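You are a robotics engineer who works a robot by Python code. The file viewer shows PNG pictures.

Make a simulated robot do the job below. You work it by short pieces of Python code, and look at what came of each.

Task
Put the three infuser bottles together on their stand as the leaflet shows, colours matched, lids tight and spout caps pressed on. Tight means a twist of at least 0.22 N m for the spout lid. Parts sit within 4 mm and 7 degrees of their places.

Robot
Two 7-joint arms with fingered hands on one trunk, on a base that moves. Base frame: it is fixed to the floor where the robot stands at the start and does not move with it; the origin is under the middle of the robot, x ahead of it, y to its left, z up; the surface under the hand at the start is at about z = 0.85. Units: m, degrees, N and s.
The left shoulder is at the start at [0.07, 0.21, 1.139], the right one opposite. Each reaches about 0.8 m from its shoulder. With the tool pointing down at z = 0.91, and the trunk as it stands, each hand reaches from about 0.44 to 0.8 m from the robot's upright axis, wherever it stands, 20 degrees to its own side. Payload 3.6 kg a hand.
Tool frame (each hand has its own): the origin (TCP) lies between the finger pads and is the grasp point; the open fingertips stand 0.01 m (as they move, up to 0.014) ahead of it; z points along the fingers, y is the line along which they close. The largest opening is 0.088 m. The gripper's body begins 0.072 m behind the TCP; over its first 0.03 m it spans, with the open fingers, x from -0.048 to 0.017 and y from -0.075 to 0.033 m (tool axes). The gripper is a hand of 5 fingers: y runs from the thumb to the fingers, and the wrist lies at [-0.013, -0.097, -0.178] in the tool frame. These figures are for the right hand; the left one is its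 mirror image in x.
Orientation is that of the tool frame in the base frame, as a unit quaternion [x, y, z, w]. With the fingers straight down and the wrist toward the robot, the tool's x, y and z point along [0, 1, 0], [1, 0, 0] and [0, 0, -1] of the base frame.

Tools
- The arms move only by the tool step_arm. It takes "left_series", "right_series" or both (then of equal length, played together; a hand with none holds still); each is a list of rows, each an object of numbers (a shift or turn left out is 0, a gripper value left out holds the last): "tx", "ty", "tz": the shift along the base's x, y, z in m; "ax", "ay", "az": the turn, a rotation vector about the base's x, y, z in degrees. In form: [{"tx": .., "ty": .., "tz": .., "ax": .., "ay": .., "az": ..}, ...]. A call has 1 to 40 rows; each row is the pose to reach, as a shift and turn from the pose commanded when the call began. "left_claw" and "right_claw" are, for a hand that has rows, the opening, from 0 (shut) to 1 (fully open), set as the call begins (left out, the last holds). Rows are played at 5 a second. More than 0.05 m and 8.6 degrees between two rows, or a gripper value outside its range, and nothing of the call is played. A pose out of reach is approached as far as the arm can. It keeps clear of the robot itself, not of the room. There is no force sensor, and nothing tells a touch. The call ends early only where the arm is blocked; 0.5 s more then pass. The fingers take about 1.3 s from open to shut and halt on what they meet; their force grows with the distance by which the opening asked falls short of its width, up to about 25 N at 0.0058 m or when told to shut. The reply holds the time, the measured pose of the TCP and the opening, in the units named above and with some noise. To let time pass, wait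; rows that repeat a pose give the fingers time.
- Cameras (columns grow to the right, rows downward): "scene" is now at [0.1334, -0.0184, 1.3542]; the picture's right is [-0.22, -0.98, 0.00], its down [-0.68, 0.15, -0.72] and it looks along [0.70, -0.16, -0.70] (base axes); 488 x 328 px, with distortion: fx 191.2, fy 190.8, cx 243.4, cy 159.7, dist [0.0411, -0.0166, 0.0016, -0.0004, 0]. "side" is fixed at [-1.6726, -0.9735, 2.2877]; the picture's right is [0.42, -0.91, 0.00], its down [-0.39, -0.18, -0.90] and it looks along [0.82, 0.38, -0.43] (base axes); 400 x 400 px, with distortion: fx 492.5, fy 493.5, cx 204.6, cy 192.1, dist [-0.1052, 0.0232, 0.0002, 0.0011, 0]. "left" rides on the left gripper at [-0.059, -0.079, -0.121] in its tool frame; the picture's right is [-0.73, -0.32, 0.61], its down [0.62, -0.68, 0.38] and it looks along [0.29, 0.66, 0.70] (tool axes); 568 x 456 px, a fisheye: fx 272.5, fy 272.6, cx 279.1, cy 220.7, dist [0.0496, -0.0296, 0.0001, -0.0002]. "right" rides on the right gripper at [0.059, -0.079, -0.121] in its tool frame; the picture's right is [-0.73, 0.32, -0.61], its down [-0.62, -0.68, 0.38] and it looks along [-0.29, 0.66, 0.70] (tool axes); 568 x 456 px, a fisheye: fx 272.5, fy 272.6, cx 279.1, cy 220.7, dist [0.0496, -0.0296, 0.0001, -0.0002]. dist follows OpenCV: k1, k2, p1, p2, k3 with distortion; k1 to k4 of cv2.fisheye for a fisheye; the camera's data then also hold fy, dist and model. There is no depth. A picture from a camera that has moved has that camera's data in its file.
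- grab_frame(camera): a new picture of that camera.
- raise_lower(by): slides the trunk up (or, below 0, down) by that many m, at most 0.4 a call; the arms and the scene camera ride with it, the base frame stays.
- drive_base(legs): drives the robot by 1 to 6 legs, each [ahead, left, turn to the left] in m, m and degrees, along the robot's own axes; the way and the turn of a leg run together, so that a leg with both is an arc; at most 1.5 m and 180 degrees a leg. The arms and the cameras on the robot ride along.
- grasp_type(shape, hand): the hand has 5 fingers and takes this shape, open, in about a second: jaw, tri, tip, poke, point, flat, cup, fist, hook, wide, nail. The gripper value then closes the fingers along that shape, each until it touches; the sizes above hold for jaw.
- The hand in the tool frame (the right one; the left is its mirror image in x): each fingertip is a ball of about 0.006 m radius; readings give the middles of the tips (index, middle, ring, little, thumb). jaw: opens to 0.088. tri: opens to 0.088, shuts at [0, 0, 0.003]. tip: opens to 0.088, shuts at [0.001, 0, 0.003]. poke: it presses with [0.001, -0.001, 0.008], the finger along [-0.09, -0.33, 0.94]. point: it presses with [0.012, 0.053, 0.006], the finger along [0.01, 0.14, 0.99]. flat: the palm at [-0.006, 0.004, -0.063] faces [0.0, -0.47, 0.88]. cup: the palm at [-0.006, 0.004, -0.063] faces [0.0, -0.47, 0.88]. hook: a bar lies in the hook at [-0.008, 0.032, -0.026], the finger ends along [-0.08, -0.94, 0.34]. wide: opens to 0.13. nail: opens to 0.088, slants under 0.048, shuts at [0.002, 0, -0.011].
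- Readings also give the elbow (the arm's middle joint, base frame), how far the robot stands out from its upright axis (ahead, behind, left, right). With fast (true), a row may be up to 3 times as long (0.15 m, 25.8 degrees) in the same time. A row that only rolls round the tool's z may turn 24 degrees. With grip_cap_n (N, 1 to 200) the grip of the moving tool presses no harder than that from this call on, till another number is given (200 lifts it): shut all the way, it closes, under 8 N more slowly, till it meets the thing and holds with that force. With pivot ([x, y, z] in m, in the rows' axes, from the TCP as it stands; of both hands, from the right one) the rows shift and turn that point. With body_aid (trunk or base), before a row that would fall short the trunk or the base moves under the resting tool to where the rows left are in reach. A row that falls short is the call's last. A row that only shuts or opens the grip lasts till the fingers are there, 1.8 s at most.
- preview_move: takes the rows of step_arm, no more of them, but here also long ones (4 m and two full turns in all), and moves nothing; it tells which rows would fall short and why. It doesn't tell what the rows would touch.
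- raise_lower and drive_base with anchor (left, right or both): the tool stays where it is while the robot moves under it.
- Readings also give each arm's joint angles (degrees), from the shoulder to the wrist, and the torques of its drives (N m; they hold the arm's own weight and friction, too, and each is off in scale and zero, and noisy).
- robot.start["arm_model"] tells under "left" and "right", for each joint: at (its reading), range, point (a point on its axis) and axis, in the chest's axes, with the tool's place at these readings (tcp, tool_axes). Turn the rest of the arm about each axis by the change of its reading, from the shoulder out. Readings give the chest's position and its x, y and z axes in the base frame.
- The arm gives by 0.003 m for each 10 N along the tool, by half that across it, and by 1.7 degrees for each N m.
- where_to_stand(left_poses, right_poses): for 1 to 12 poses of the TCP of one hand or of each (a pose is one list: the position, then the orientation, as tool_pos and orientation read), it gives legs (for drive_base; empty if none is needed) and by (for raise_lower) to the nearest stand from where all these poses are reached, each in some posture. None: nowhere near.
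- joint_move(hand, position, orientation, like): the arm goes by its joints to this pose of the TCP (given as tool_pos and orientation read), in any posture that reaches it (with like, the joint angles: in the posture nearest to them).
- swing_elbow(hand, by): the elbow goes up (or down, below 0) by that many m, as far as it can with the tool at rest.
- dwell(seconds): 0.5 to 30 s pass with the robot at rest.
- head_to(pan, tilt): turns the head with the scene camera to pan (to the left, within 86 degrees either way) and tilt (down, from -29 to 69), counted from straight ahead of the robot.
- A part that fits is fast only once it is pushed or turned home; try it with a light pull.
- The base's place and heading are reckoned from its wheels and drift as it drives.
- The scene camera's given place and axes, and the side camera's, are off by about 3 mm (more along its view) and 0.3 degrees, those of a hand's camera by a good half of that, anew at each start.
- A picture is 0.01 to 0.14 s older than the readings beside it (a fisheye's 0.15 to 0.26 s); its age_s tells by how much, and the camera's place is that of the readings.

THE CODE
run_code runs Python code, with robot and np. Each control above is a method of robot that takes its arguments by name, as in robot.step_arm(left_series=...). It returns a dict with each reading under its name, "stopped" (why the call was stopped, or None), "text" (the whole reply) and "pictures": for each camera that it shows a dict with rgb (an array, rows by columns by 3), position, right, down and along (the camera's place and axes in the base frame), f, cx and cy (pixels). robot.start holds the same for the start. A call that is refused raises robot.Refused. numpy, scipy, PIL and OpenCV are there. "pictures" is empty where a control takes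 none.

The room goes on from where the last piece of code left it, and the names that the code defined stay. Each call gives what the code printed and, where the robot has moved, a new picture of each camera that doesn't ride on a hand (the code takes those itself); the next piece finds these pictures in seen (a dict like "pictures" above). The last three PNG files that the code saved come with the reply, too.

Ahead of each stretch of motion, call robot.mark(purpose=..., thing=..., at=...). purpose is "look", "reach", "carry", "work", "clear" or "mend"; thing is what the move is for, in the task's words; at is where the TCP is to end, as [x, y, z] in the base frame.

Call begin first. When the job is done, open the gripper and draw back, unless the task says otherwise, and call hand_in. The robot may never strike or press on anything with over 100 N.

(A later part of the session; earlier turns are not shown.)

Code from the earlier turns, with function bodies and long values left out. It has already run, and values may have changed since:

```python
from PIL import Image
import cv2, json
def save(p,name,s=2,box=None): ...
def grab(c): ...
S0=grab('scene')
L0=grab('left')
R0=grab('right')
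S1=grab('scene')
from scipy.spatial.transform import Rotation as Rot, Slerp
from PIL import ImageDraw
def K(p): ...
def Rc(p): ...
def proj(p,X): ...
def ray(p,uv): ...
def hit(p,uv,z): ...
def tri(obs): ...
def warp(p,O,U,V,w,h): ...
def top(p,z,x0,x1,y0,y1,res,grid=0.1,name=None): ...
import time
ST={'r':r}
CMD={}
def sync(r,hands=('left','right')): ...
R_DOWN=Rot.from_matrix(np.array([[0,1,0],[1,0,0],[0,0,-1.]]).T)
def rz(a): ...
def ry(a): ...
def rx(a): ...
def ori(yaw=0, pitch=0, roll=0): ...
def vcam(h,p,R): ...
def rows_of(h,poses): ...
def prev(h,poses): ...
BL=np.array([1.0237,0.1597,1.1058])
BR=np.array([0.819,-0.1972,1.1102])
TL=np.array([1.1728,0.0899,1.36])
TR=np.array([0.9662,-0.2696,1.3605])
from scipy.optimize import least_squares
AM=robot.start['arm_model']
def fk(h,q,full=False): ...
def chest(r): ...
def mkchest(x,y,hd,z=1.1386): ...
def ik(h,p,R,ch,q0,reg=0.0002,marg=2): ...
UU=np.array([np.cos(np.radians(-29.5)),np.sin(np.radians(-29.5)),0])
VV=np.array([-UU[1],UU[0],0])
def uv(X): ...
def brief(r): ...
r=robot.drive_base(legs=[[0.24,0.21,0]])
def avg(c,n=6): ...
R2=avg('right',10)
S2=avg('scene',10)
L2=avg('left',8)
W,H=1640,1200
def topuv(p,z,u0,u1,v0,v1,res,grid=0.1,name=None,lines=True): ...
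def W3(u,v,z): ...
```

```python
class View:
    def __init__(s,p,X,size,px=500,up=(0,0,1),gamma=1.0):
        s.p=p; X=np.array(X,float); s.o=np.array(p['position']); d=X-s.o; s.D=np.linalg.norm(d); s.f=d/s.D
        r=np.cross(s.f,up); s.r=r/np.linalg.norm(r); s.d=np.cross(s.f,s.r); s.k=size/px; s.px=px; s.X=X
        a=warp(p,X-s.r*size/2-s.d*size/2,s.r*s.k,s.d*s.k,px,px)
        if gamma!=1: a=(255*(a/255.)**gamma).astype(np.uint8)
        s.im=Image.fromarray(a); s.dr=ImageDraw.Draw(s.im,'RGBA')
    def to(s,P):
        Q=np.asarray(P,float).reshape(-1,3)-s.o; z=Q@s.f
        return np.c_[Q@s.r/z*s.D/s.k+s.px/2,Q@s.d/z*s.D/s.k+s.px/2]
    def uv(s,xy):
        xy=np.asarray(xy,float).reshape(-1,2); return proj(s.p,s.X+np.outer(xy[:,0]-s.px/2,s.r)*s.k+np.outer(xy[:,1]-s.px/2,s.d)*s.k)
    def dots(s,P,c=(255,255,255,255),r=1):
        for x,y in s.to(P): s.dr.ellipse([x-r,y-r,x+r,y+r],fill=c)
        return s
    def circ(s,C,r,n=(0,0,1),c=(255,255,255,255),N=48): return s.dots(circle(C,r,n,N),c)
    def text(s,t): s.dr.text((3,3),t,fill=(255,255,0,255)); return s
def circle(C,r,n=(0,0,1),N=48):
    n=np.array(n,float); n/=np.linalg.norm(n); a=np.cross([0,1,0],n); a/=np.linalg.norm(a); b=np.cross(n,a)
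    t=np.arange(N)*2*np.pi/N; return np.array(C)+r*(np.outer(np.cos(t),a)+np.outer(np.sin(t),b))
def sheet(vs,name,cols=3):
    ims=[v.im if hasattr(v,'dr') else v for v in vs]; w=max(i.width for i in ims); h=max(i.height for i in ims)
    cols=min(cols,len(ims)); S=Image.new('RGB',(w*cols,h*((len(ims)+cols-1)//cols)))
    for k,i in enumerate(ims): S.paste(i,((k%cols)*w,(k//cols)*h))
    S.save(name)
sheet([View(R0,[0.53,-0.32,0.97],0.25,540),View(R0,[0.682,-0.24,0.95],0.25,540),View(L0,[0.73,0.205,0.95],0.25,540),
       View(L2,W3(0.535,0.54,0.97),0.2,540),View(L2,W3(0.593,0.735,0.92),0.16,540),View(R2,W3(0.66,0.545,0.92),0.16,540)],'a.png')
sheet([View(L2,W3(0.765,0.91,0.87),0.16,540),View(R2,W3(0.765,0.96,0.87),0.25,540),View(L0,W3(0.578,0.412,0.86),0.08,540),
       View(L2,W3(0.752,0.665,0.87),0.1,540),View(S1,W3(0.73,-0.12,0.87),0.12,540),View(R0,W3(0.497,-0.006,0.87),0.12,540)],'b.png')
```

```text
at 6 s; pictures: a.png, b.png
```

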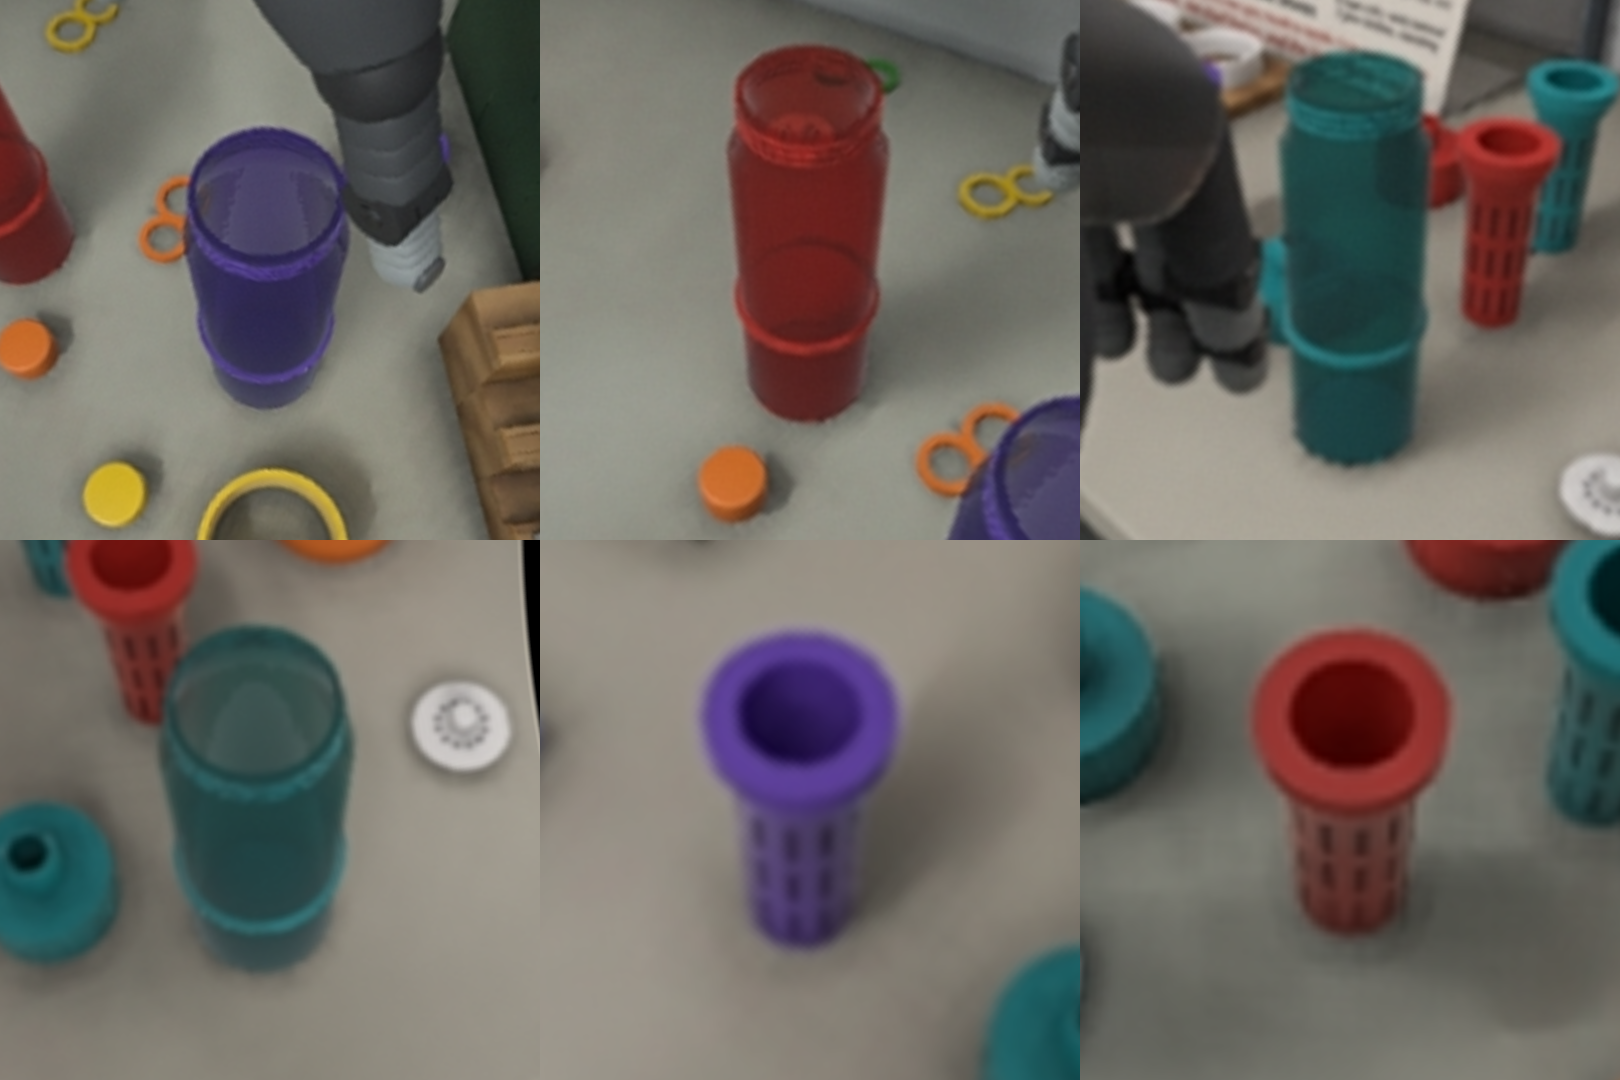

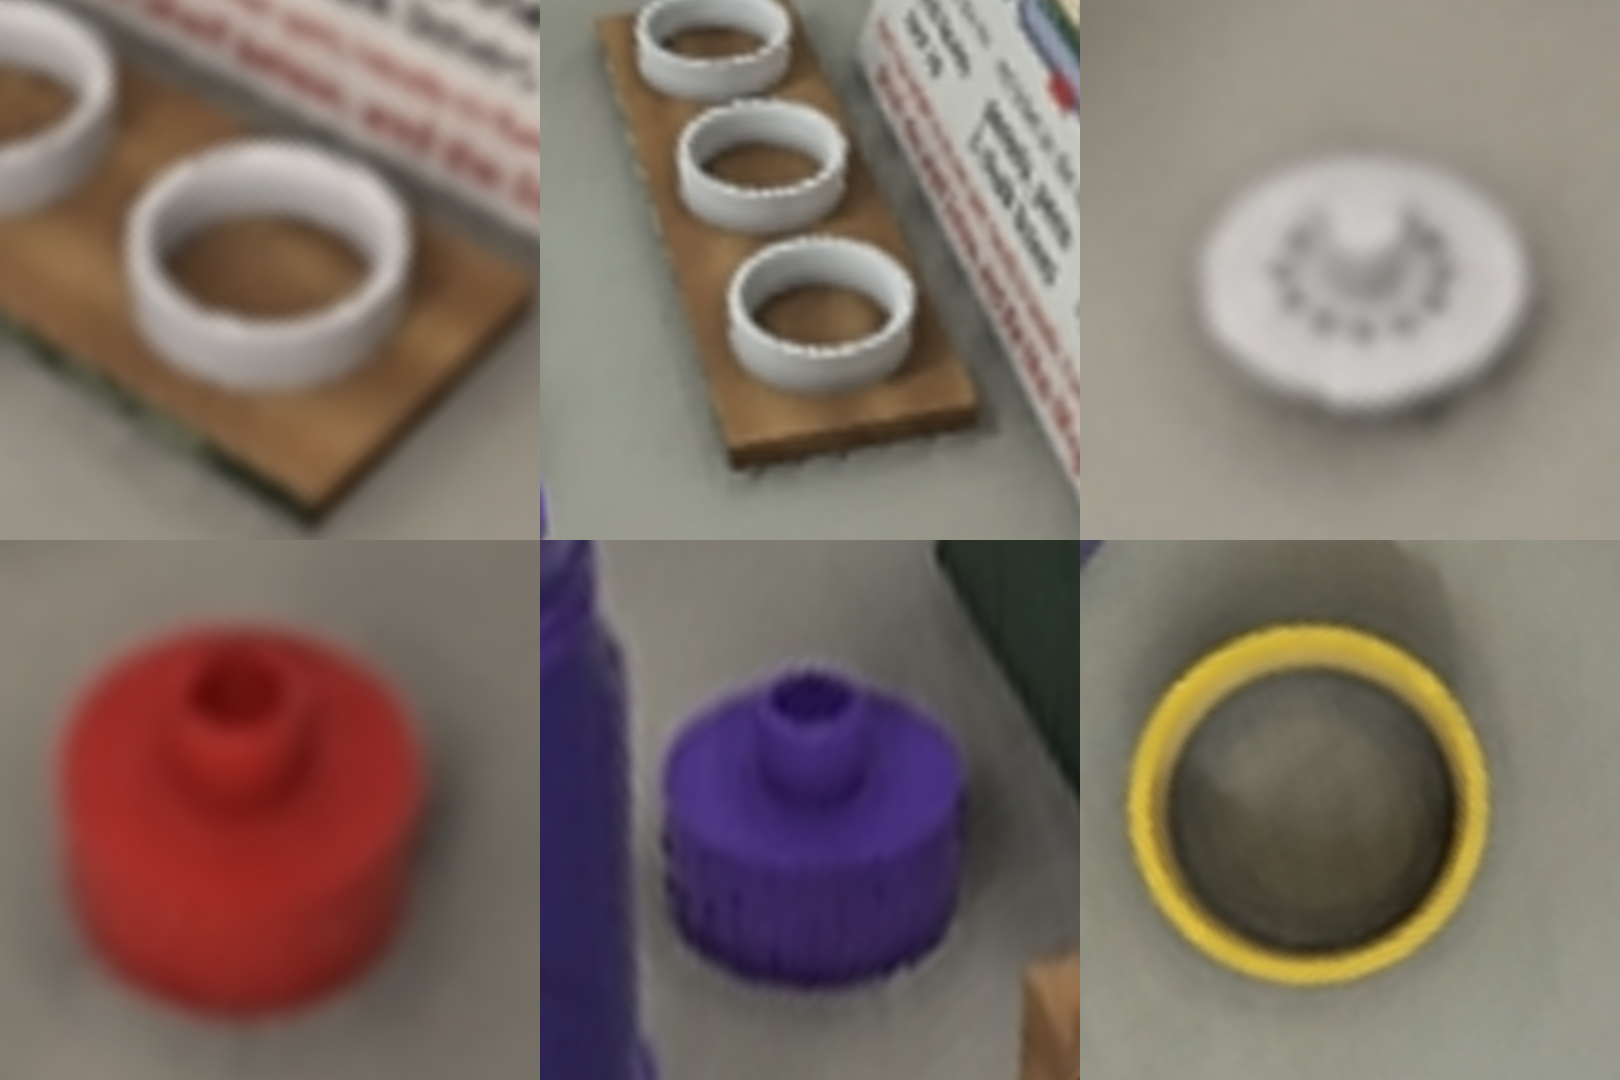

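```python
from scipy.ndimage import map_coordinates, gaussian_filter
def axis_of(P): 
    n=np.array([P.get('nx',0),P.get('ny',0),1.]); return n/np.linalg.norm(n)
def val(P,e): return eval(e,{},P) if isinstance(e,str) else e
def elem_pts(P,el,cam,N=48):
    # returns 3D points, tangents, visibility
    n=axis_of(P); C=np.array([P['x'],P['y'],P['z']]); o=cam['position']
    a=np.cross([0,1,0],n); a/=np.linalg.norm(a); b=np.cross(n,a)
    if el[0]=='c':
        r=val(P,el[1]); c=C+n*val(P,el[2]); t=np.arange(N)*2*np.pi/N
        e=np.outer(np.cos(t),a)+np.outer(np.sin(t),b); X=c+r*e; T=np.cross(n,e)
        w=o-X; w=w-np.outer(w@n,n); s=(e*w).sum(1)/np.linalg.norm(w,axis=1)
        m=el[3]; th=el[4] if len(el)>4 else 0
        vis=np.ones(N,bool) if m=='all' else (s>th if m=='near' else (s<-th if m=='far' else abs(s)<th))
        return X,T,vis
    if el[0]=='l':
        r=val(P,el[1]); z=np.linspace(val(P,el[2]),val(P,el[3]),el[4] if len(el)>4 else 10)
        w=o-C; w=w-(w@n)*n; D=np.linalg.norm(w); w/=D; q=np.cross(n,w); cs=min(r/D,0.999); sn=np.sqrt(1-cs*cs)
        X=np.vstack([C+r*(cs*w+s*sn*q)+np.outer(z,n) for s in (1,-1)])
        return X,np.tile(n,(len(X),1)),np.full(len(X),D>r*1.05)
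def model_pts(P,els,cam):
    o=[elem_pts(P,e,cam) for e in els]
    return np.vstack([x[0] for x in o]),np.vstack([x[1] for x in o]),np.concatenate([x[2] for x in o])
def feat(cam):
    if '_f' not in cam or cam['_f'][0] is not cam['rgb']:
        a=cam['rgb'].astype(np.float32); cam['_f']=(cam['rgb'],gaussian_filter(a,(0.4,0.4,0)))
    return cam['_f'][1]
def hue_ok(col,name):
    hsv=cv2.cvtColor(np.clip(col,0,255).astype(np.uint8).reshape(-1,1,3),cv2.COLOR_RGB2HSV).reshape(-1,3).astype(float)
    h=hsv[:,0]*2; s=hsv[:,1]/255; v=hsv[:,2]
    if name is None: return np.ones(len(h),bool)
    if name=='white': return (v>130)&(s<0.12)
    c={'red':0,'teal':183,'purple':262,'yellow':48,'orange':24,'green':112}[name]
    return (abs((h-c+180)%360-180)<22)&(s>0.3)
def find_edges(cam,X,T,rng,color=None,thr=4,mask=None):
    uv=proj(cam,X); t=proj(cam,X+T*1e-4)-uv; t/=np.linalg.norm(t,axis=1)[:,None]+1e-12; nn=np.c_[-t[:,1],t[:,0]]
    s=np.arange(-rng-1.5,rng+1.51,0.25); F=feat(cam); prof=0
    for o in (-0.7,0,0.7):
        G=uv[:,None,:]+s[None,:,None]*nn[:,None,:]+o*t[:,None,:]
        prof=prof+np.stack([map_coordinates(F[...,c],[G[...,1],G[...,0]],order=1,mode='nearest') for c in range(3)],-1)/3
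    g=np.zeros(prof.shape[:2]); g[:,3:-3]=np.linalg.norm(prof[:,6:]-prof[:,:-6],axis=2)/1.5
    gw=g*np.exp(-0.5*(s/(rng*1.3))**2)[None,:]; gw[:,abs(s)>rng]=0
    ismax=np.zeros_like(g,bool); ismax[:,1:-1]=(g[:,1:-1]>=g[:,2:])&(g[:,1:-1]>=g[:,:-2])
    k=np.argmax(gw*ismax,1); k=np.clip(k,6,len(s)-7); i=np.arange(len(k))
    # sub-pixel: centroid of the gradient peak
    idx=k[:,None]+np.arange(-3,4)[None,:]; wv=np.maximum(g[i[:,None],idx]-0.6*g[i,k][:,None],0)+1e-9
    d=(s[idx]*wv).sum(1)/wv.sum(1)
    ok=ismax[i,k]&(g[i,k]>thr)&(hue_ok(prof[i,k-6],color)|hue_ok(prof[i,k+6],color))
    h,w=cam['rgb'].shape[:2]; ok&=(uv[:,0]>3)&(uv[:,0]<w-4)&(uv[:,1]>3)&(uv[:,1]<h-4)
    E=uv+d[:,None]*nn
    if mask is not None: ok&=~mask[np.clip(E[:,1].round().astype(int),0,h-1),np.clip(E[:,0].round().astype(int),0,w-1)]
    return E,nn,ok
def fit(P,els,cams,free,color=None,rngs=(5,3,2,1.5),thr=4,prior=None,shift=False,verbose=True):
    P=dict(P); sh=np.zeros((len(cams),2)); P0=dict(P)
    elss=els if isinstance(els[0],list) else [els]*len(cams)
    for rng in rngs:
        D=[]
        for j,c in enumerate(cams):
            X,T,vis=model_pts(P,elss[j],c); c2=c
            if shift: c2=dict(c); feat(c); c2['_f']=c['_f']; c2['cx']=c['cx']+sh[j,0]; c2['cy']=c['cy']+sh[j,1]
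            E,nn,ok=find_edges(c2,X,T,rng,color,thr,c.get('mask')); D.append((E,nn,ok&vis))
        def res(x):
            Q=dict(P); Q.update({k:v/1000 for k,v in zip(free,x)}); o=[]
            s_=x[len(free):].reshape(-1,2) if shift else sh
            for j,(c,(E,nn,ok)) in enumerate(zip(cams,D)):
                X,_,_=model_pts(Q,elss[j],c); o.append((((proj(c,X)+s_[j]-E)*nn).sum(1))[ok])
            if shift: o.append(s_.ravel()*shift)
            if prior: o.append(np.array([(Q[k]-P0[k])/sg*0.4 for k,sg in prior.items()]))
            return np.concatenate(o)
        x0=np.array([P.get(k,0)*1000 for k in free]+(list(sh.ravel()) if shift else []))
        s=least_squares(res,x0,loss='soft_l1' if rng>2.5 else 'cauchy',f_scale=0.5,diff_step=None,max_nfev=25)
        P.update({k:float(v/1000) for k,v in zip(free,s.x)})
        if shift: sh=s.x[len(free):].reshape(-1,2)
    e=res(s.x); P['_n']=[int(d[2].sum()) for d in D]; P['_e']=float(np.median(abs(e)))
    try: sd_=np.sqrt(np.diag(np.linalg.inv(s.jac.T@s.jac)))*max(P['_e']*1.5,0.2)
    except Exception: sd_=np.full(len(free),np.nan)
    if verbose: print(' '.join('%s=%.4f(%.1f)'%(k,P[k],sd_[i]) for i,k in enumerate(free)),'n',P['_n'],'e %.2f'%P['_e'],sh.round(1).tolist() if shift else '')
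    return P
def show(P,els,cam,size,px=540,zc=0,gamma=1.0,v=None,c=(255,255,255,255)):
    if v is None: v=View(cam,np.array([P['x'],P['y'],P['z']])+axis_of(P)*zc,size,px,gamma=gamma)
    X,T,vis=model_pts(P,els,cam); v.dots(X[vis],c); return v
def at(X,**k): return dict(x=X[0],y=X[1],z=X[2],**k)
def pos(P): return np.array([P['x'],P['y'],P['z']])
BOT=[('c','rn','H','far'),('c','rb',0,'near'),('l','rb',0.005,'hr-0.012',6),('l','rb','hr+0.012','H-0.03',12),('c','rr','hr','side',0.25),('l','rn','H-0.012','H-0.003',3)]
b0=dict(rn=0.029,H=0.19,rb=0.032,hr=0.065,rr=0.036)
Pr=fit(at([0.682,-0.24,0.85],**b0),BOT,[S0,R0,S1,R2],['x','y','z','rn','H','rb'],'red',shift=1.0)
Pp=fit(at([0.53,-0.32,0.85],**b0),BOT,[S0,R0,S1],['x','y','z','rn','H','rb'],'purple',shift=1.0)
Pt=fit(at([0.73,0.205,0.85],**b0),BOT,[S0,L0,S1,L2],['x','y','z','rn','H','rb'],'teal',shift=1.0)
sheet([show(Pr,BOT,R0,0.25,zc=0.1),show(Pr,BOT,S1,0.25,zc=0.1),show(Pp,BOT,S1,0.25,zc=0.1),show(Pt,BOT,L0,0.25,zc=0.1),show(Pt,BOT,L2,0.25,zc=0.1),show(Pp,BOT,R0,0.25,zc=0.1)],'a.png')
```

```text
x=0.6939(0.6) y=-0.2420(0.6) z=0.8500(1.4) rn=0.0282(0.1) H=0.1950(0.5) rb=0.0326(0.1) n [98, 83, 97, 86] e 0.21 [[0.8, 2.0], [-2.7, -0.4], [0.1, 1.6], [-1.9, -0.2]]
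x=0.5277(0.6) y=-0.3183(0.4) z=0.8490(1.2) rn=0.0280(0.1) H=0.1952(0.5) rb=0.0318(0.1) n [93, 62, 94] e 0.17 [[-0.1, 1.0], [0.2, -2.1], [-1.0, 0.3]]
x=0.7393(0.7) y=0.2040(0.6) z=0.8439(0.9) rn=0.0279(0.2) H=0.1981(0.4) rb=0.0321(0.1) n [90, 73, 94, 51] e 0.21 [[0.2, 0.7], [-0.1, 0.6], [-0.8, -0.0], [0.3, 0.4]]
at 6 s; pictures: a.png
```

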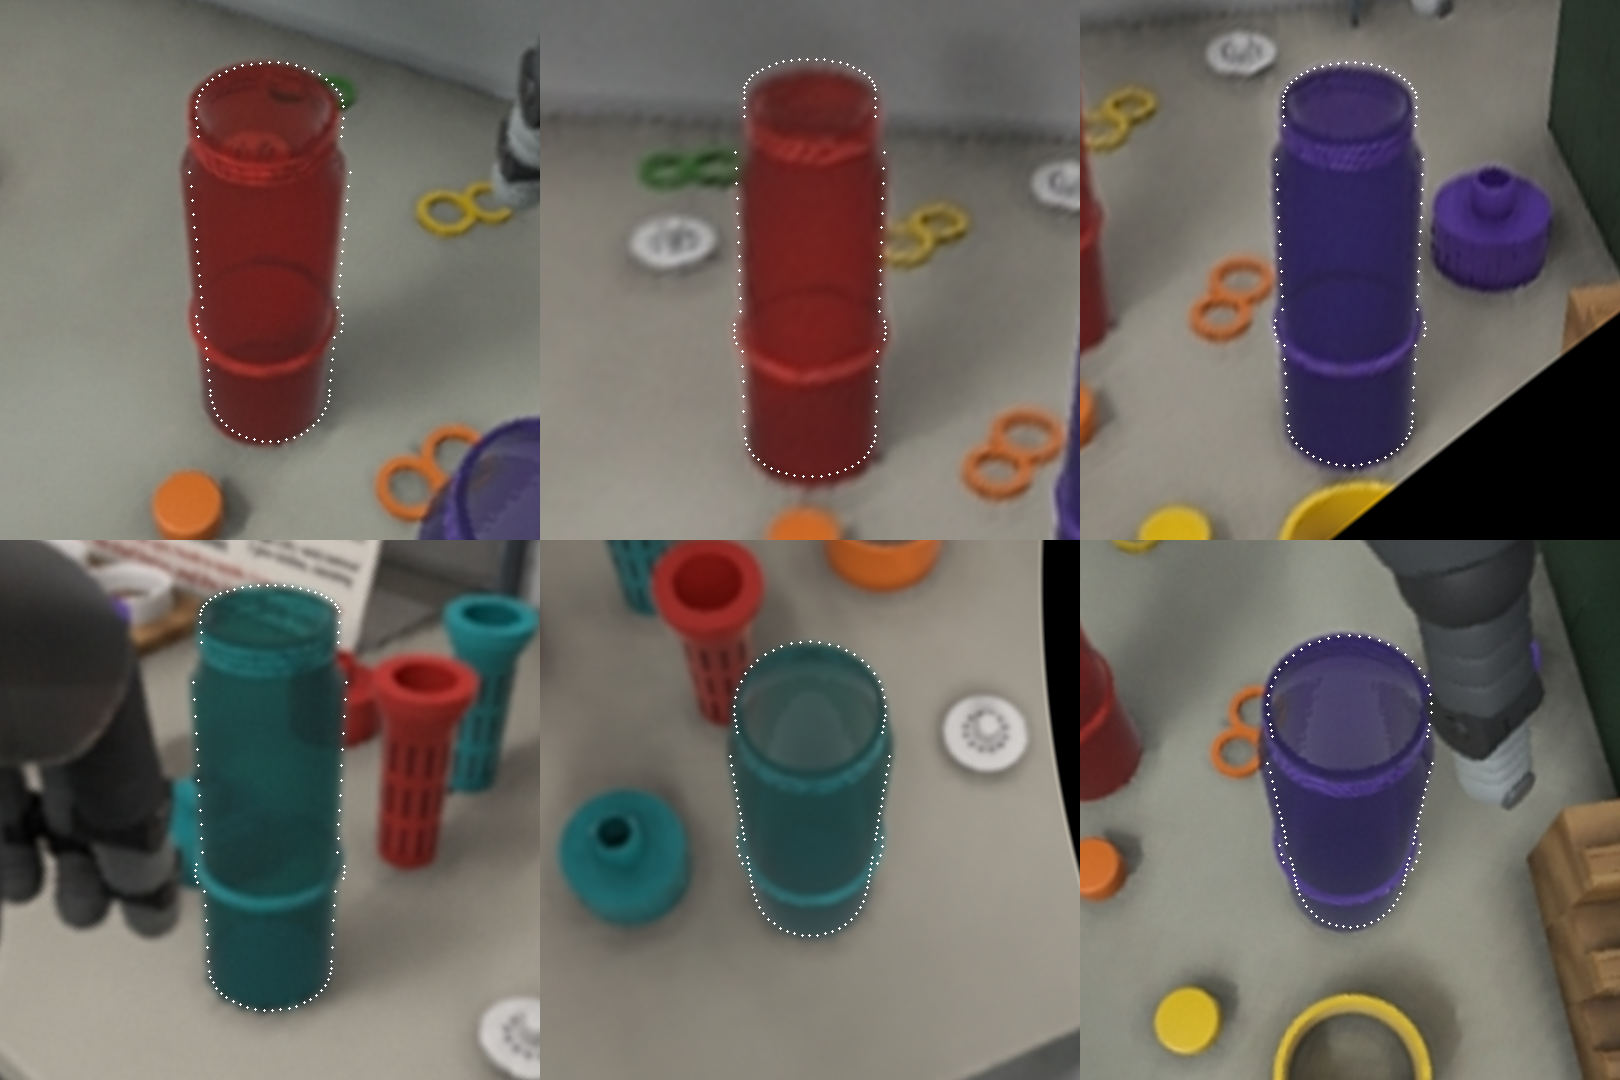

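```python
ps=[grab('right') for i in range(5)]
print(np.std([p['position'] for p in ps],0),np.std([p['along'] for p in ps],0))
BAND=[('c','ro','hb','far'),('c','ro',0,'near'),('l','ro',0.005,'hb-0.005',4)]
CAP=[('c','rc','hc','far'),('c','rc',0,'near')]
INF=[('c','rf','Hi','far'),('c','rt',0,'near'),('l','rt',0.005,0.06,8),('c','rin','Hi','all')]
LID=[('c','rl','hl','far'),('c','rl',0,'near'),('l','rl',0.005,'hl-0.005',3),('c','rsi','hs','all')]
STR=[('c','rs','ts','far'),('c','rs','ts-0.002','near')]
SOC=[('c','rso','hso','far'),('c','rso','tb','near'),('l','rso','tb+0.003','hso-0.003',3)]
DIM=dict(rn=0.028,H=0.195,rb=0.032,hr=0.065,rr=0.036,ro=0.039,hb=0.044,rc=0.0155,hc=0.018,rf=0.028,Hi=0.125,rt=0.017,rin=0.017,rl=0.032,hl=0.036,rsi=0.008,hs=0.056,rs=0.024,ts=0.008,rso=0.04,hso=0.037,tb=0.012)
pz={'z':0.002}
A=fit(at(W3(0.73,0.412,0.849),**DIM),BAND,[S0,L0,R0,S1,L2,R2,S2],['x','y','z','ro','hb'],'orange',shift=1,prior=pz)
B=fit(at(W3(0.64,0.126,0.849),**DIM),CAP,[S0,L0,R0,S1,R2],['x','y','z','rc','hc'],'orange',shift=1,prior=pz)
C=fit(at(W3(0.66,0.545,0.849),**DIM),INF,[S0,L0,R0,S1,L2,R2],['x','y','z','rf','Hi','rt','rin'],'red',shift=1,prior=pz)
D=fit(at(W3(0.752,0.665,0.849),**DIM),LID,[L2,R2,S2],['x','y','z','rl','hl','rsi','hs'],'red',shift=1,prior=pz)
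E=fit(at(W3(0.578,0.412,0.849),**DIM),STR,[S0,L0,R0,S1,L2,R2],['x','y','rs','ts'],'white',shift=1)
F=fit(at(W3(0.765,0.91,0.849),**DIM),SOC,[L2,R2,S2],['x','y','rso','hso','tb'],None,shift=1)
sheet([show(A,BAND,L0,0.12,zc=0.02),show(B,CAP,R0,0.06,zc=0.01),show(C,INF,L0,0.18,zc=0.06),show(D,LID,L2,0.1,zc=0.02),show(E,STR,L0,0.08),show(F,SOC,L2,0.12,zc=0.02)],'a.png')
```

```text
[0. 0. 0.] [0. 0. 0.]
x=0.8396(0.7) y=-0.0009(0.6) z=0.8512(1.0) ro=0.0362(0.1) hb=0.0396(0.3) n [56, 56, 56, 56, 56, 55, 46] e 0.21 [[1.6, 1.8], [3.2, -0.0], [-0.6, -0.4], [0.5, 1.6], [-0.1, -0.3], [-0.1, -0.7], [0.2, 1.5]]
x=0.6155(0.4) y=-0.2035(0.4) z=0.8517(0.9) rc=0.0157(0.1) hc=0.0181(0.2) n [48, 48, 44, 48, 48] e 0.08 [[0.5, 1.1], [0.1, -0.3], [0.1, -1.7], [-0.2, 0.9], [-0.2, -3.9]]
x=0.8470(0.6) y=0.1469(0.5) z=0.8497(1.0) rf=0.0269(0.1) Hi=0.1165(0.3) rt=0.0177(0.1) rin=0.0170(0.1) n [111, 107, 90, 112, 98, 111] e 0.17 [[1.1, 1.1], [1.7, -0.1], [-2.0, -3.1], [0.0, 0.5], [0.2, -0.1], [-2.3, -2.8]]
x=0.9815(0.5) y=0.2158(0.4) z=0.8491(0.9) rl=0.0323(0.1) hl=0.0349(0.4) rsi=0.0080(0.1) hs=0.0562(0.3) n [94, 99, 101] e 0.11 [[-0.0, -1.0], [-0.1, -2.8], [0.1, 0.1]]
x=0.7095(0.4) y=0.0772(0.3) rs=0.0235(0.0) ts=0.0135(0.5) n [48, 48, 48, 48, 48, 48] e 0.07 [[1.9, 1.6], [4.1, 0.2], [-1.2, -0.0], [0.6, 1.6], [-0.1, -0.6], [-0.2, -1.5]]
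x=1.1032(1.3) y=0.4150(0.6) rso=0.0397(0.2) hso=0.0457(1.6) tb=0.0254(1.6) n [51, 54, 53] e 0.13 [[0.1, -0.0], [0.2, -2.3], [-0.3, 0.3]]
at 6 s; pictures: a.png
```

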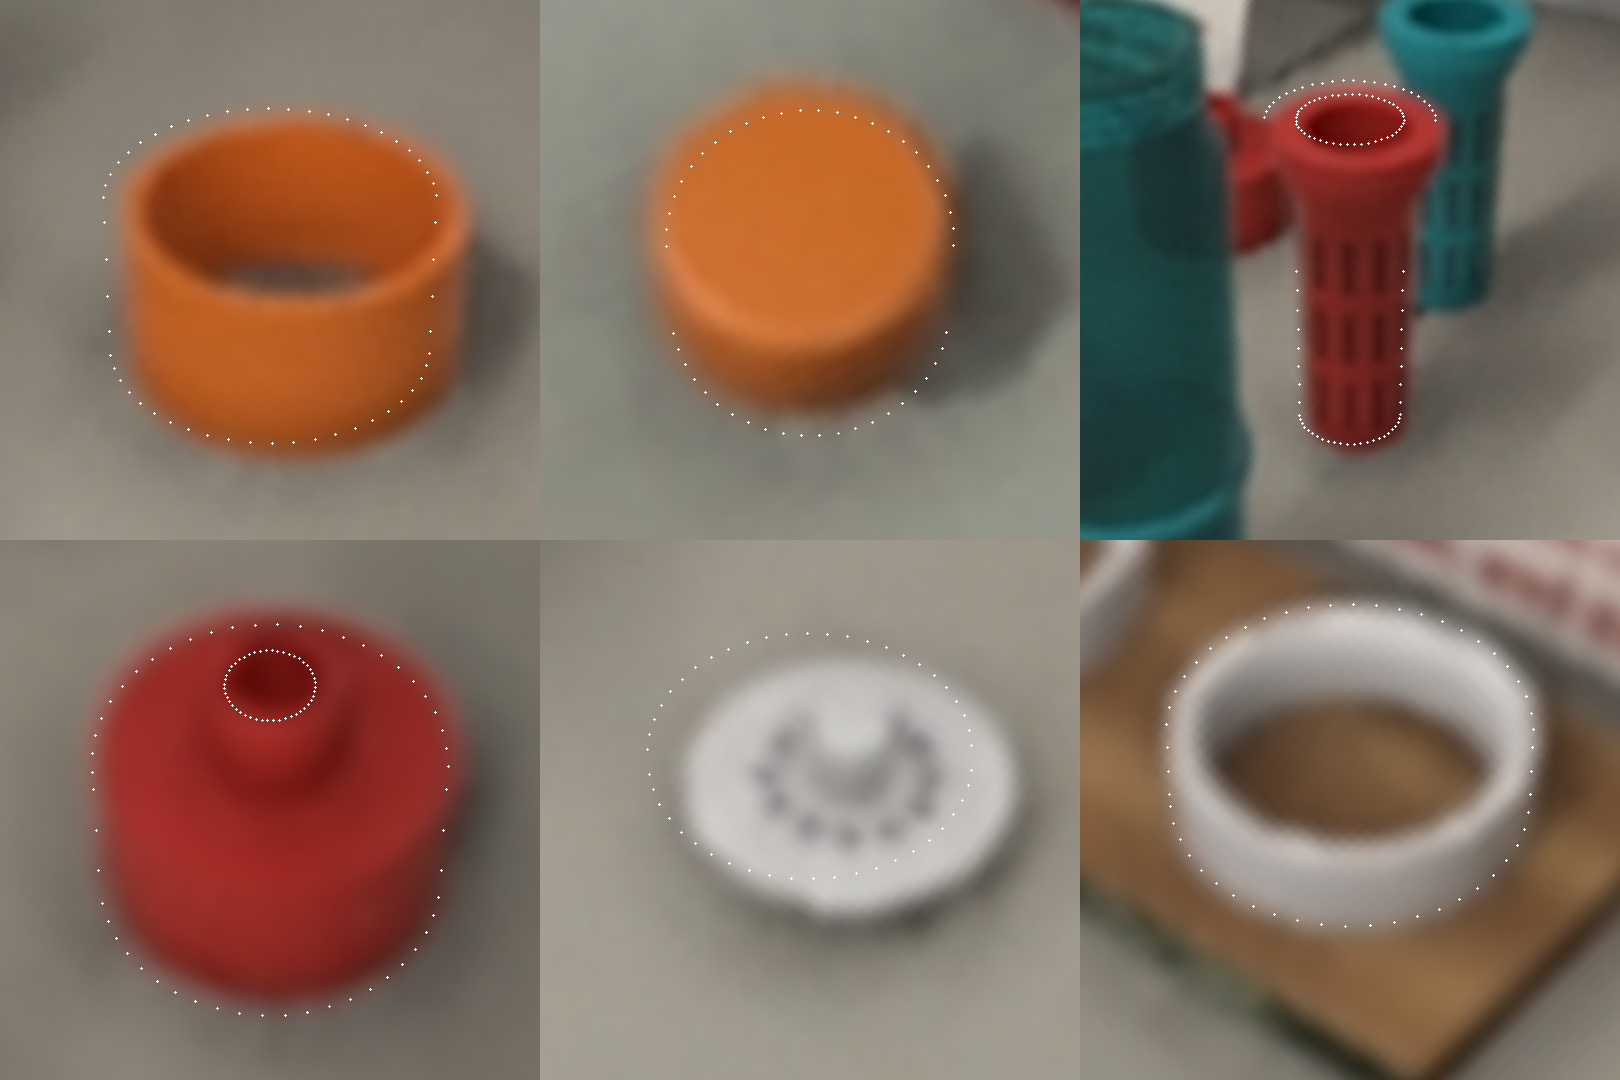

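```python
DIM.update(ro=0.0362,hb=0.04,rc=0.0157,hc=0.018,rf=0.027,Hi=0.1165,rt=0.0175,rin=0.017,rl=0.0323,hl=0.035,rsi=0.008,hs=0.056,rs=0.0235,ts=0.012,hso=0.04,tb=0.018)
IM={'S0':(S0,'scene',0),'S1':(S1,'scene',0),'L0':(L0,'left',0),'R0':(R0,'right',0),'S2':(S2,'scene',1),'L2':(L2,'left',1),'R2':(R2,'right',1)}
OBJ={'bot_red':(BOT,'red',[0.688,-0.241],'S0 R0 S1 R2'),'bot_purple':(BOT,'purple',[0.5277,-0.3183],'S0 R0 S1'),'bot_teal':(BOT,'teal',[0.735,0.204],'S0 L0 S1 L2'),
'band_orange':(BAND,'orange',[0.8396,-0.001],'S0 L0 R0 S1 L2 R2 S2'),'band_yellow':(BAND,'yellow',W3(0.497,-0.006,0)[:2],'S0 R0'),'band_green':(BAND,'green',W3(0.52,1.22,0)[:2],'S2'),
'cap_orange':(CAP,'orange',[0.6155,-0.2035],'S0 L0 R0 S1 R2'),'cap_yellow':(CAP,'yellow',[0.513,-0.2],'S0 R0 S1'),'cap_green':(CAP,'green',[0.45,-0.135],'S0 R0'),
'inf_red':(INF,'red',[0.847,0.147],'S0 L0 R0 S1 L2 R2'),'inf_teal':(INF,'teal',W3(0.753,0.555,0)[:2],'S0 R0 S1 L2 R2'),'inf_purple':(INF,'purple',W3(0.593,0.735,0)[:2],'L2 R2 S2'),
'lid_red':(LID,'red',[0.9815,0.2158],'L2 R2 S2'),'lid_teal':(LID,'teal',W3(0.587,0.635,0)[:2],'L2 R2'),'lid_purple':(LID,'purple',W3(0.73,-0.12,0)[:2],'S0 S1'),
'str1':(STR,'white',[0.706,0.075],'S0 L0 R0 S1 L2 R2'),'str2':(STR,'white',W3(0.875,0.228,0)[:2],'S0 L0 S1 R2 S2'),'str3':(STR,'white',W3(0.955,-0.005,0)[:2],'S0 S1'),
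'soc_r':(SOC,None,W3(0.765,0.905,0)[:2],'L2 R2 S2'),'soc_m':(SOC,None,W3(0.765,1.015,0)[:2],'R2 S2')}
def shifted(c,s):
    c2=dict(c); feat(c); c2['_f']=c['_f']; c2['cx']=c['cx']+s[0]; c2['cy']=c['cy']+s[1]; return c2
def observe(P,els,c,color,rngs=(6,4,2.5,1.5)):
    s=np.zeros(2)
    for rng in rngs:
        X,T,vis=model_pts(P,els,c); E,nn,ok=find_edges(shifted(c,s),X,T,rng,color,4,c.get('mask')); ok&=vis
        if ok.sum()<8: return None
        u=proj(c,X)
        s=least_squares(lambda s:((u+s-E)*nn).sum(1)[ok],s,loss='soft_l1',f_scale=0.5).x
    return E,nn,ok
OBS=[];PO={}
for k,(els,col,xy,ims) in OBJ.items():
    cams=[IM[i][0] for i in ims.split()]
    P=fit(at([xy[0],xy[1],0.85],**DIM),els,cams,['x','y'],col,shift=1,rngs=(6,4,3,2),verbose=False); PO[k]=P
    for i in ims.split():
        o=observe(P,els,IM[i][0],col)
        if o: OBS.append((k,i)+o)
def corr(c,m,b=None,ctr=(0,0)):
    R=Rc(c); p=c['position']+R@m[:3]; R=R@Rot.from_rotvec(m[3:]).as_matrix()
    if b is not None:
        Q=rz(np.degrees(b[2])).as_matrix(); ct=np.array([ctr[0],ctr[1],0]); p=Q@(p-ct)+ct+[b[0],b[1],0]; R=Q@R
    c2=dict(c); c2['position']=p; c2['right'],c2['down'],c2['along']=R.T; return c2
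dk=['rn','H','rb','ro','hb','rc','hc','rf','Hi','rt','rin','rl','hl','rsi','hs','rs','ts','rso','hso','tb']; ok_=list(OBJ)
def unpack(x):
    m={n:np.r_[x[6*i:6*i+3]/1000,np.radians(x[6*i+3:6*i+6])] for i,n in enumerate(['scene','left','right'])}
    b=np.r_[x[18:20]/1000,np.radians(x[20])]; z=x[21]/1000; d=dict(DIM); d.update({k:v/1000 for k,v in zip(dk,x[22:22+len(dk)])})
    xy=x[22+len(dk):].reshape(-1,2)/1000
    return m,b,z,d,dict(zip(ok_,xy))
def ba_res(x,detail=False):
    m,b,z,d,xy=unpack(x); cs={i:corr(c,m[n],b if s else None,(0.24,0.21)) for i,(c,n,s) in IM.items()}; o=[]
    for k,i,E,nn,ok in OBS:
        X,_,_=model_pts(at([*xy[k],z],**d),OBJ[k][0],IM[i][0]); o.append((((proj(cs[i],X)-E)*nn).sum(1))[ok])
    if detail: return o
    pr=np.r_[x[0:3]/3,x[3:6]/0.3,x[6:9]/1.8,x[9:12]/0.2,x[12:15]/1.8,x[15:18]/0.2,x[18:20]/5,x[20]/0.5]
    return np.r_[np.concatenate(o),pr*0.4]
x0=np.r_[np.zeros(21),850,[DIM[k]*1000 for k in dk],np.concatenate([[PO[k]['x']*1000,PO[k]['y']*1000] for k in ok_])]
t=time.time(); s=least_squares(ba_res,x0,loss='soft_l1',f_scale=0.4,max_nfev=15); print(time.time()-t)
m,b,z,d,xy=unpack(s.x); print(s.x[:18].reshape(3,6).round(2),s.x[18:22]); print({k:round(v*1000,1) for k,v in d.items()})
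print({k:uv(v).round(4).tolist() for k,v in xy.items()})
print([(o[0],o[1],round(float(np.median(abs(e))),2)) for o,e in zip(OBS,ba_res(s.x,True))])
```

```text
121.59425473213196
[[-1.49  3.08 -4.95  0.17 -0.07 -0.19]
 [-1.75  3.95  0.2  -0.09  0.08  0.13]
 [-3.15  1.46  3.26 -0.56  0.09 -0.11]] [ -1.3874  -1.0856   0.0025 844.7304]
{'rn': np.float64(28.0), 'H': np.float64(197.3), 'rb': np.float64(32.1), 'hr': 65.0, 'rr': 36.0, 'ro': np.float64(36.6), 'hb': np.float64(38.1), 'rc': np.float64(15.5), 'hc': np.float64(19.1), 'rf': np.float64(26.9), 'Hi': np.float64(118.0), 'rt': np.float64(17.3), 'rin': np.float64(16.9), 'rl': np.float64(33.2), 'hl': np.float64(33.2), 'rsi': np.float64(8.2), 'hs': np.float64(55.0), 'rs': np.float64(23.6), 'ts': np.float64(9.4), 'rso': np.float64(40.4), 'hso': np.float64(36.6), 'tb': np.float64(16.3)}
{'bot_red': [0.7175, 0.1288], 'bot_purple': [0.6144, -0.0172], 'bot_teal': [0.5359, 0.5421], 'band_orange': [0.7298, 0.4091], 'band_yellow': [0.5046, -0.0056], 'band_green': [0.5145, 1.2195], 'cap_orange': [0.6366, 0.1252], 'cap_yellow': [0.5442, 0.0776], 'cap_green': [0.4554, 0.1064], 'inf_red': [0.661, 0.5444], 'inf_teal': [0.7518, 0.56], 'inf_purple': [0.5917, 0.7408], 'lid_red': [0.7482, 0.671], 'lid_teal': [0.5818, 0.631], 'lid_purple': [0.7307, -0.1222], 'str1': [0.5778, 0.4139], 'str2': [0.8755, 0.2241], 'str3': [0.9643, -0.0085], 'soc_r': [0.7594, 0.9117], 'soc_m': [0.7603, 1.0271]}
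[('bot_red', 'S0', 0.15), ('bot_red', 'R0', 0.28), ('bot_red', 'S1', 0.09), ('bot_red', 'R2', 0.29), ('bot_purple', 'S0', 0.13), ('bot_purple', 'R0', 0.34), ('bot_purple', 'S1', 0.14), ('bot_teal', 'S0', 0.18), ('bot_teal', 'L0', 0.21), ('bot_teal', 'S1', 0.17), ('bot_teal', 'L2', 0.4), ('band_orange', 'S0', 0.22), ('band_orange', 'L0', 0.26), ('band_orange', 'R0', 0.28), ('band_orange', 'S1', 0.22), ('band_orange', 'L2', 0.51), ('band_orange', 'R2', 0.48), ('band_orange', 'S2', 0.3), ('band_yellow', 'S0', 0.56), ('band_yellow', 'R0', 0.85), ('band_green', 'S2', 0.07), ('cap_orange', 'S0', 0.13), ('cap_orange', 'L0', 0.17), ('cap_orange', 'R0', 0.16), ('cap_orange', 'S1', 0.14), ('cap_orange', 'R2', 0.23), ('cap_yellow', 'S0', 0.14), ('cap_yellow', 'R0', 0.28), ('cap_yellow', 'S1', 0.19), ('cap_green', 'S0', 0.39), ('cap_green', 'R0', 0.71), ('inf_red', 'S0', 0.19), ('inf_red', 'L0', 0.27), ('inf_red', 'R0', 0.2), ('inf_red', 'S1', 0.26), ('inf_red', 'L2', 0.16), ('inf_red', 'R2', 0.15), ('inf_teal', 'S0', 0.18), ('inf_teal', 'R0', 0.16), ('inf_teal', 'S1', 0.25), ('inf_teal', 'L2', 0.11), ('inf_teal', 'R2', 0.11), ('inf_purple', 'L2', 0.14), ('inf_purple', 'R2', 0.13), ('inf_purple', 'S2', 0.14), ('lid_red', 'L2', 0.12), ('lid_red', 'R2', 0.12), ('lid_red', 'S2', 0.2), ('lid_teal', 'L2', 0.14), ('lid_teal', 'R2', 0.17), ('lid_purple', 'S0', 0.14), ('lid_purple', 'S1', 0.17), ('str1', 'S0', 0.11), ('str1', 'L0', 0.18), ('str1', 'R0', 0.07), ('str1', 'S1', 0.11), ('str1', 'L2', 0.1), ('str1', 'R2', 0.17), ('str2', 'S0', 0.08), ('str2', 'L0', 0.17), ('str2', 'S1', 0.09), ('str2', 'R2', 0.07), ('str2', 'S2', 0.09), ('str3', 'S0', 0.55), ('str3', 'S1', 0.79), ('soc_r', 'L2', 0.18), ('soc_r', 'R2', 0.11), ('soc_r', 'S2', 0.21), ('soc_m', 'R2', 0.11), ('soc_m', 'S2', 0.16)]
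at 6 s; pictures: none, as the robot has not moved
```

```python
DIM.update(d); XY={k:np.array(v) for k,v in xy.items()}; MOUNT=m; ZT=0.847
def skewb(a):
    K_=np.zeros(a.shape[:-1]+(3,3)); K_[...,0,1]=-a[...,2];K_[...,0,2]=a[...,1];K_[...,1,0]=a[...,2];K_[...,1,2]=-a[...,0];K_[...,2,0]=-a[...,1];K_[...,2,1]=a[...,0]; return K_
AMn={h:dict(ax=np.array(AM[h]['axis'])/np.linalg.norm(AM[h]['axis'],axis=1)[:,None],pt=np.array(AM[h]['point']),at=np.array(AM[h]['at']),rg=np.array(AM[h]['range']),tcp=np.array(AM[h]['tcp']),T=np.array(AM[h]['tool_axes']).T) for h in AM}
def fkb(h,Q):
    m=AMn[h]; N=len(Q); R=np.tile(np.eye(3),(N,1,1)); t=np.zeros((N,3)); pts=np.zeros((N,7,3)); axs=np.zeros((N,7,3))
    for i in range(7):
        a=m['ax'][i]; p=m['pt'][i]; pts[:,i]=R@p+t; axs[:,i]=R@a; th=np.radians(Q[:,i]-m['at'][i]); K_=skewb(a)
        Ri=np.eye(3)+np.sin(th)[:,None,None]*K_+(1-np.cos(th))[:,None,None]*(K_@K_)
        t=t+np.einsum('nij,nj->ni',R,p-Ri@p); R=R@Ri
    return R@m['tcp']+t,R@m['T'],pts,axs
def ikb(h,Pl,Ml,Q0,it=60,marg=3):
    m=AMn[h]; lo,hi=m['rg'][:,0]+marg,m['rg'][:,1]-marg; Q=np.clip(np.array(Q0,float),lo,hi)
    for k in range(it):
        P,M,pts,axs=fkb(h,Q); e=np.c_[(Pl-P)*4,Rot.from_matrix(Ml@M.transpose(0,2,1)).as_rotvec()]
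        J=np.concatenate([np.cross(axs,P[:,None]-pts)*4,axs],2).transpose(0,2,1)
        def step(J): return np.einsum('nji,nj->ni',J,np.linalg.solve(J@J.transpose(0,2,1)+np.eye(6)*(0.01 if k<it//2 else 0.001),e[...,None])[...,0])
        dq=step(J); blk=((Q<=lo+1e-6)&(dq<0))|((Q>=hi-1e-6)&(dq>0)); dq=step(J*~blk[:,None,:])
        dq=np.degrees(dq); dq*=np.minimum(1,20/(abs(dq).max(1)+1e-9))[:,None]; Q=np.clip(Q+dq,lo,hi)
    P,M,pts,axs=fkb(h,Q)
    return Q,np.linalg.norm(Pl-P,axis=1),np.degrees(Rot.from_matrix(Ml@M.transpose(0,2,1)).magnitude()),pts
TH=-29.5
def O(yaw=0,pitch=0,roll=0): return ori(yaw+TH,pitch,roll)
def chuv(u,v,hd,z): X=W3(u,v,0); return mkchest(X[0],X[1],hd+TH,z)
def reach(h,ch,poses,q0=None,full=False):
    c,C=ch; Pl=np.array([C.T@(np.array(p)-c) for p,R in poses]); Ml=np.array([C.T@R.as_matrix() for p,R in poses])
    q0=AMn[h]['at'] if q0 is None else q0
    Q,ep,er,pts=ikb(h,Pl,Ml,np.tile(q0,(len(poses),1)))
    ok=(ep<0.002)&(er<0.7)
    return (ok,Q,pts@C.T+c) if full else ok
yaws=np.arange(-180,181,15)
def yawrange(h,ch,X,pitch=0,roll=0):
    ok=reach(h,ch,[(X,O(y,pitch,roll)) for y in yaws]); return ''.join('#' if o else ('|' if y%90==0 else '.') for o,y in zip(ok,yaws))
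for base in [(0.18,0.44,0,1.2),(0.18,0.44,0,1.29),(0.15,0.42,15,1.2)]:
    ch=chuv(*base); print(base)
    for n,h,X in [('stand','left',W3(0.76,1.026,0.873)),('gband','left',W3(0.5145,1.22,0.875)),('place','left',W3(0.587,0.285,0.873)),('teal','right',W3(0.536,0.542,1.03)),('tealL','left',W3(0.536,0.542,1.03)),('mid','right',W3(0.587,0.285,1.05))]:
        print('  %-7s%-6s'%(n,h),yawrange(h,ch,X))
for base in [(0.05,0.285,0,1.2),(0.05,0.285,0,1.32),(0.10,0.285,0,1.32),(0.10,0.285,0,1.40)]:
    ch=chuv(*base); print(base)
    for n,h,X in [('near','right',W3(0.472,0.285,1.07)),('mid','right',W3(0.587,0.285,1.07)),('far','right',W3(0.702,0.285,1.07)),('nearup','right',W3(0.472,0.285,1.19)),('plid','right',W3(0.73,-0.122,0.87)),('gcap','right',W3(0.455,0.106,0.86)),('rlid','left',W3(0.748,0.671,0.87)),('oband','left',W3(0.73,0.409,0.87))]:
        print('  %-7s%-6s'%(n,h),yawrange(h,ch,X))
```

```text
(0.18, 0.44, 0, 1.2)
  stand  left   |.....|.....#######.....|
  gband  left   |.....|.....|.#######...|
  place  left   |.###########.....|.....|
  teal   right  |.....|...##############|
  tealL  left   #########...|..#####....#
  mid    right  |.....######|.#########.|
(0.18, 0.44, 0, 1.29)
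  stand  left   |.....|.....|####.|.....|
  gband  left   |.....|.....|..#####....|
  place  left   |.###########.....|.....|
  teal   right  #.....|....##############
  tealL  left   #########...|.##..|.....#
  mid    right  #.....|##################
(0.15, 0.42, 15, 1.2)
  stand  left   |.....|.....|.....|.....|
  gband  left   |.....|.....|...##|.....|
  place  left   |....#######|.....|.....|
  teal   right  #.....|.#################
  tealL  left   |.###################...|
  mid    right  |.....|.....|..#######..|
(0.05, 0.285, 0, 1.2)
  near   right  |.....|################.|
  mid    right  |.....|.#############...|
  far    right  |.....|..#########|.....|
  nearup right  |.....|.#############...|
  plid   right  |.....|.######....|.....|
  gcap   right  #.....|.#################
  rlid   left   |.....|....######.|.....|
  oband  left   |.....|.#########.|.....|
(0.05, 0.285, 0, 1.32)
  near   right  #.....###################
  mid    right  |.....|###############..|
  far    right  |.....|..#########|.....|
  nearup right  |.....|################.|
  plid   right  |.....|.....|.....|.....|
  gcap   right  #.....|.#################
  rlid   left   |.....|.....|.....|.....|
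  oband  left   |.....|...#####...|.....|
(0.1, 0.285, 0, 1.32)
  near   right  #.....|##################
  mid    right  |.....|################.|
  far    right  |.....|.############....|
  nearup right  |.....##################|
  plid   right  |.....|#######....|.....|
  gcap   right  #.....|....##############
  rlid   left   |.....|....######.|.....|
  oband  left   |.....|.#########.|.....|
(0.1, 0.285, 0, 1.4)
  near   right  #.....|..################
  mid    right  |.....|################.|
  far    right  |.....|.###########.....|
  nearup right  #.....###################
  plid   right  |.....|.....|.....|.....|
  gcap   right  #.....|..################
  rlid   left   |.....|.....|.....|.....|
  oband  left   |.....|...#####...|.....|
at 6 s; pictures: none, as the robot has not moved
```

```python
def look(c,n=4):
    P=avg(c,n); Q=corr(P,MOUNT[c]); Q['raw']=P; Q['name']=c; Q['st']=ST['r']; return Q
def leg_to(u,v,hd):
    x,y,h0=ST['r']['robot x, y, heading']; D=rz(-h0).apply(W3(u,v,0)-[x,y,0]); th=hd+TH-h0
    s=np.sinc(np.radians(th)/2/np.pi); a=rz(-th/2).apply(D)/s
    return [float(a[0]),float(a[1]),float(th)]
def brief(r):
    ST['r']=r; b=r['robot x, y, heading']
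    print('t',r['time_s'],'stopped',r['stopped'],'base uv',uv(b[:2]).round(3),round(b[2]-TH,1),'chest z',r['chest position'][2])
    for h in ('left','right'):
        R=Rot.from_quat(r[h+'_orientation']); e=(rz(-TH)*R*R_DOWN.inv()).as_euler('ZXY',degrees=True)
        err=''
        if h in CMD: err='err %s %.1f'%((uv(np.array(r[h+'_tool_pos'])-CMD[h][0])*1000).round(1),np.degrees((R*CMD[h][1].inv()).magnitude()))
        print(' ',h,uv(r[h+'_tool_pos']),'yaw/pitch/roll %.1f %.1f %.1f'%(e[0],-e[2],e[1]),'w',r[h+'_width'],r[h+'_shape'],'q',np.round(r[h+'_joint angles']).astype(int),err)
def path(h,wps,rad=0.04,start=None,ease=True):
    # wps: (p,R[,step m per row[,step deg per row]]) ; returns poses for the rows
    p0,R0_=start or CMD[h]; Ps=[np.array(p0)]+[np.array(w[0],float) for w in wps]; Rs=[R0_]+[w[1] for w in wps]
    vs=[w[2] if len(w)>2 else 0.042 for w in wps]; ws=[w[3] if len(w)>3 else 7.8 for w in wps]
    n=len(wps); L=[np.linalg.norm(Ps[i+1]-Ps[i]) for i in range(n)]; sl=[Slerp([0,1],Rot.concatenate([Rs[i],Rs[i+1]])) for i in range(n)]
    def pt(i,t): return Ps[i]+(Ps[i+1]-Ps[i])*t, sl[i](min(max(t,0),1))
    fr=[min(0.45,rad/max(l,1e-6)) for l in L]; D=[]
    for i in range(n):
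        a=fr[i] if i>0 else 0; b=1-fr[i] if i<n-1 else 1
        for t in np.linspace(a,b,60): D.append(pt(i,t)+(vs[i],ws[i]))
        if i<n-1 and rad>0:
            A,RA=pt(i,b); B,RB=pt(i+1,fr[i+1]); s1=Slerp([0,1],Rot.concatenate([RA,Rs[i+1]])); s2=Slerp([0,1],Rot.concatenate([Rs[i+1],RB]))
            for t in np.linspace(0,1,22)[1:-1]:
                D.append(((1-t)**2*A+2*t*(1-t)*Ps[i+1]+t*t*B,Slerp([0,1],Rot.concatenate([s1(t),s2(t)]))(t),vs[i]*(1-t)+vs[i+1]*t,ws[i]*(1-t)+ws[i+1]*t))
    c=[0]
    for a,b in zip(D[:-1],D[1:]): c.append(c[-1]+max(np.linalg.norm(b[0]-a[0])/b[2],np.degrees((b[1]*a[1].inv()).magnitude())/b[3],1e-7))
    c=np.array(c); T=c[-1]
    N=max(1,int(np.ceil(T+(1.1 if ease and T>1 else 0)))); w=np.ones(N)
    if ease and N>=3: w[0]=0.5; w[-1]=0.4
    s=np.cumsum(w)/w.sum()*T; PP=np.array([d[0] for d in D]); SS=Slerp(c,Rot.concatenate([d[1] for d in D]))
    return [(np.array([np.interp(x,c,PP[:,k]) for k in range(3)]),SS(min(x,T))) for x in s]
def play(left=None,right=None,lc=None,rc=None,quiet=False,**kw):
    ps={h:list(p) for h,p in (('left',left),('right',right)) if p is not None}; n=max(len(p) for p in ps.values())
    for h in ps: ps[h]+= [ps[h][-1]]*(n-len(ps[h]))
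    for k in range(0,n,40):
        a=dict(kw)
        for h in ps: a[h+'_series']=rows_of(h,ps[h][k:k+40])
        if lc is not None: a['left_claw']=float(lc)
        if rc is not None: a['right_claw']=float(rc)
        r=robot.step_arm(**a)
        for h in ps: CMD[h]=list(ps[h][k:k+40][-1])
        if r['stopped']:
            print('STOPPED:',r['stopped']); print(r['text'][:600]); brief(r); sync(r,list(ps)); raise RuntimeError('stopped')
    ST['r']=r
    if not quiet: brief(r)
    return r
def hold(h,n=1): return [tuple(CMD[h])]*n
def mark(purpose,thing,X): robot.mark(purpose=purpose,thing=thing,at=[float(x) for x in X])
mark('reach','stand',W3(0.76,1.026,0.873))
r=robot.drive_base(legs=[leg_to(0.175,0.44,0)]); sync(r); brief(r)
r=robot.head_to(pan=8,tilt=52); ST['r']=r
S3=look('scene');L3=look('left');R3=look('right'); save(S3,'s.png',3); save(L3,'l.png',2); save(R3,'r.png',2)
```

```text
t 8.7 stopped None base uv [0.181 0.44 ] 0.9 chest z 1.2899
  left [0.6445 0.6328 1.2344] yaw/pitch/roll 0.9 -0.2 -0.0 w 0.0878 jaw q [119  58 -98 126  78 -81  69] err [0. 0. 0.] 0.0
  right [0.6894 0.15   1.2874] yaw/pitch/roll 1.1 -0.2 0.1 w 0.0876 jaw q [122  68 -96 109  85 -81  42] err [0. 0. 0.] 0.0
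at 10 s; pictures: scene, side, s.png, l.png, r.png
```

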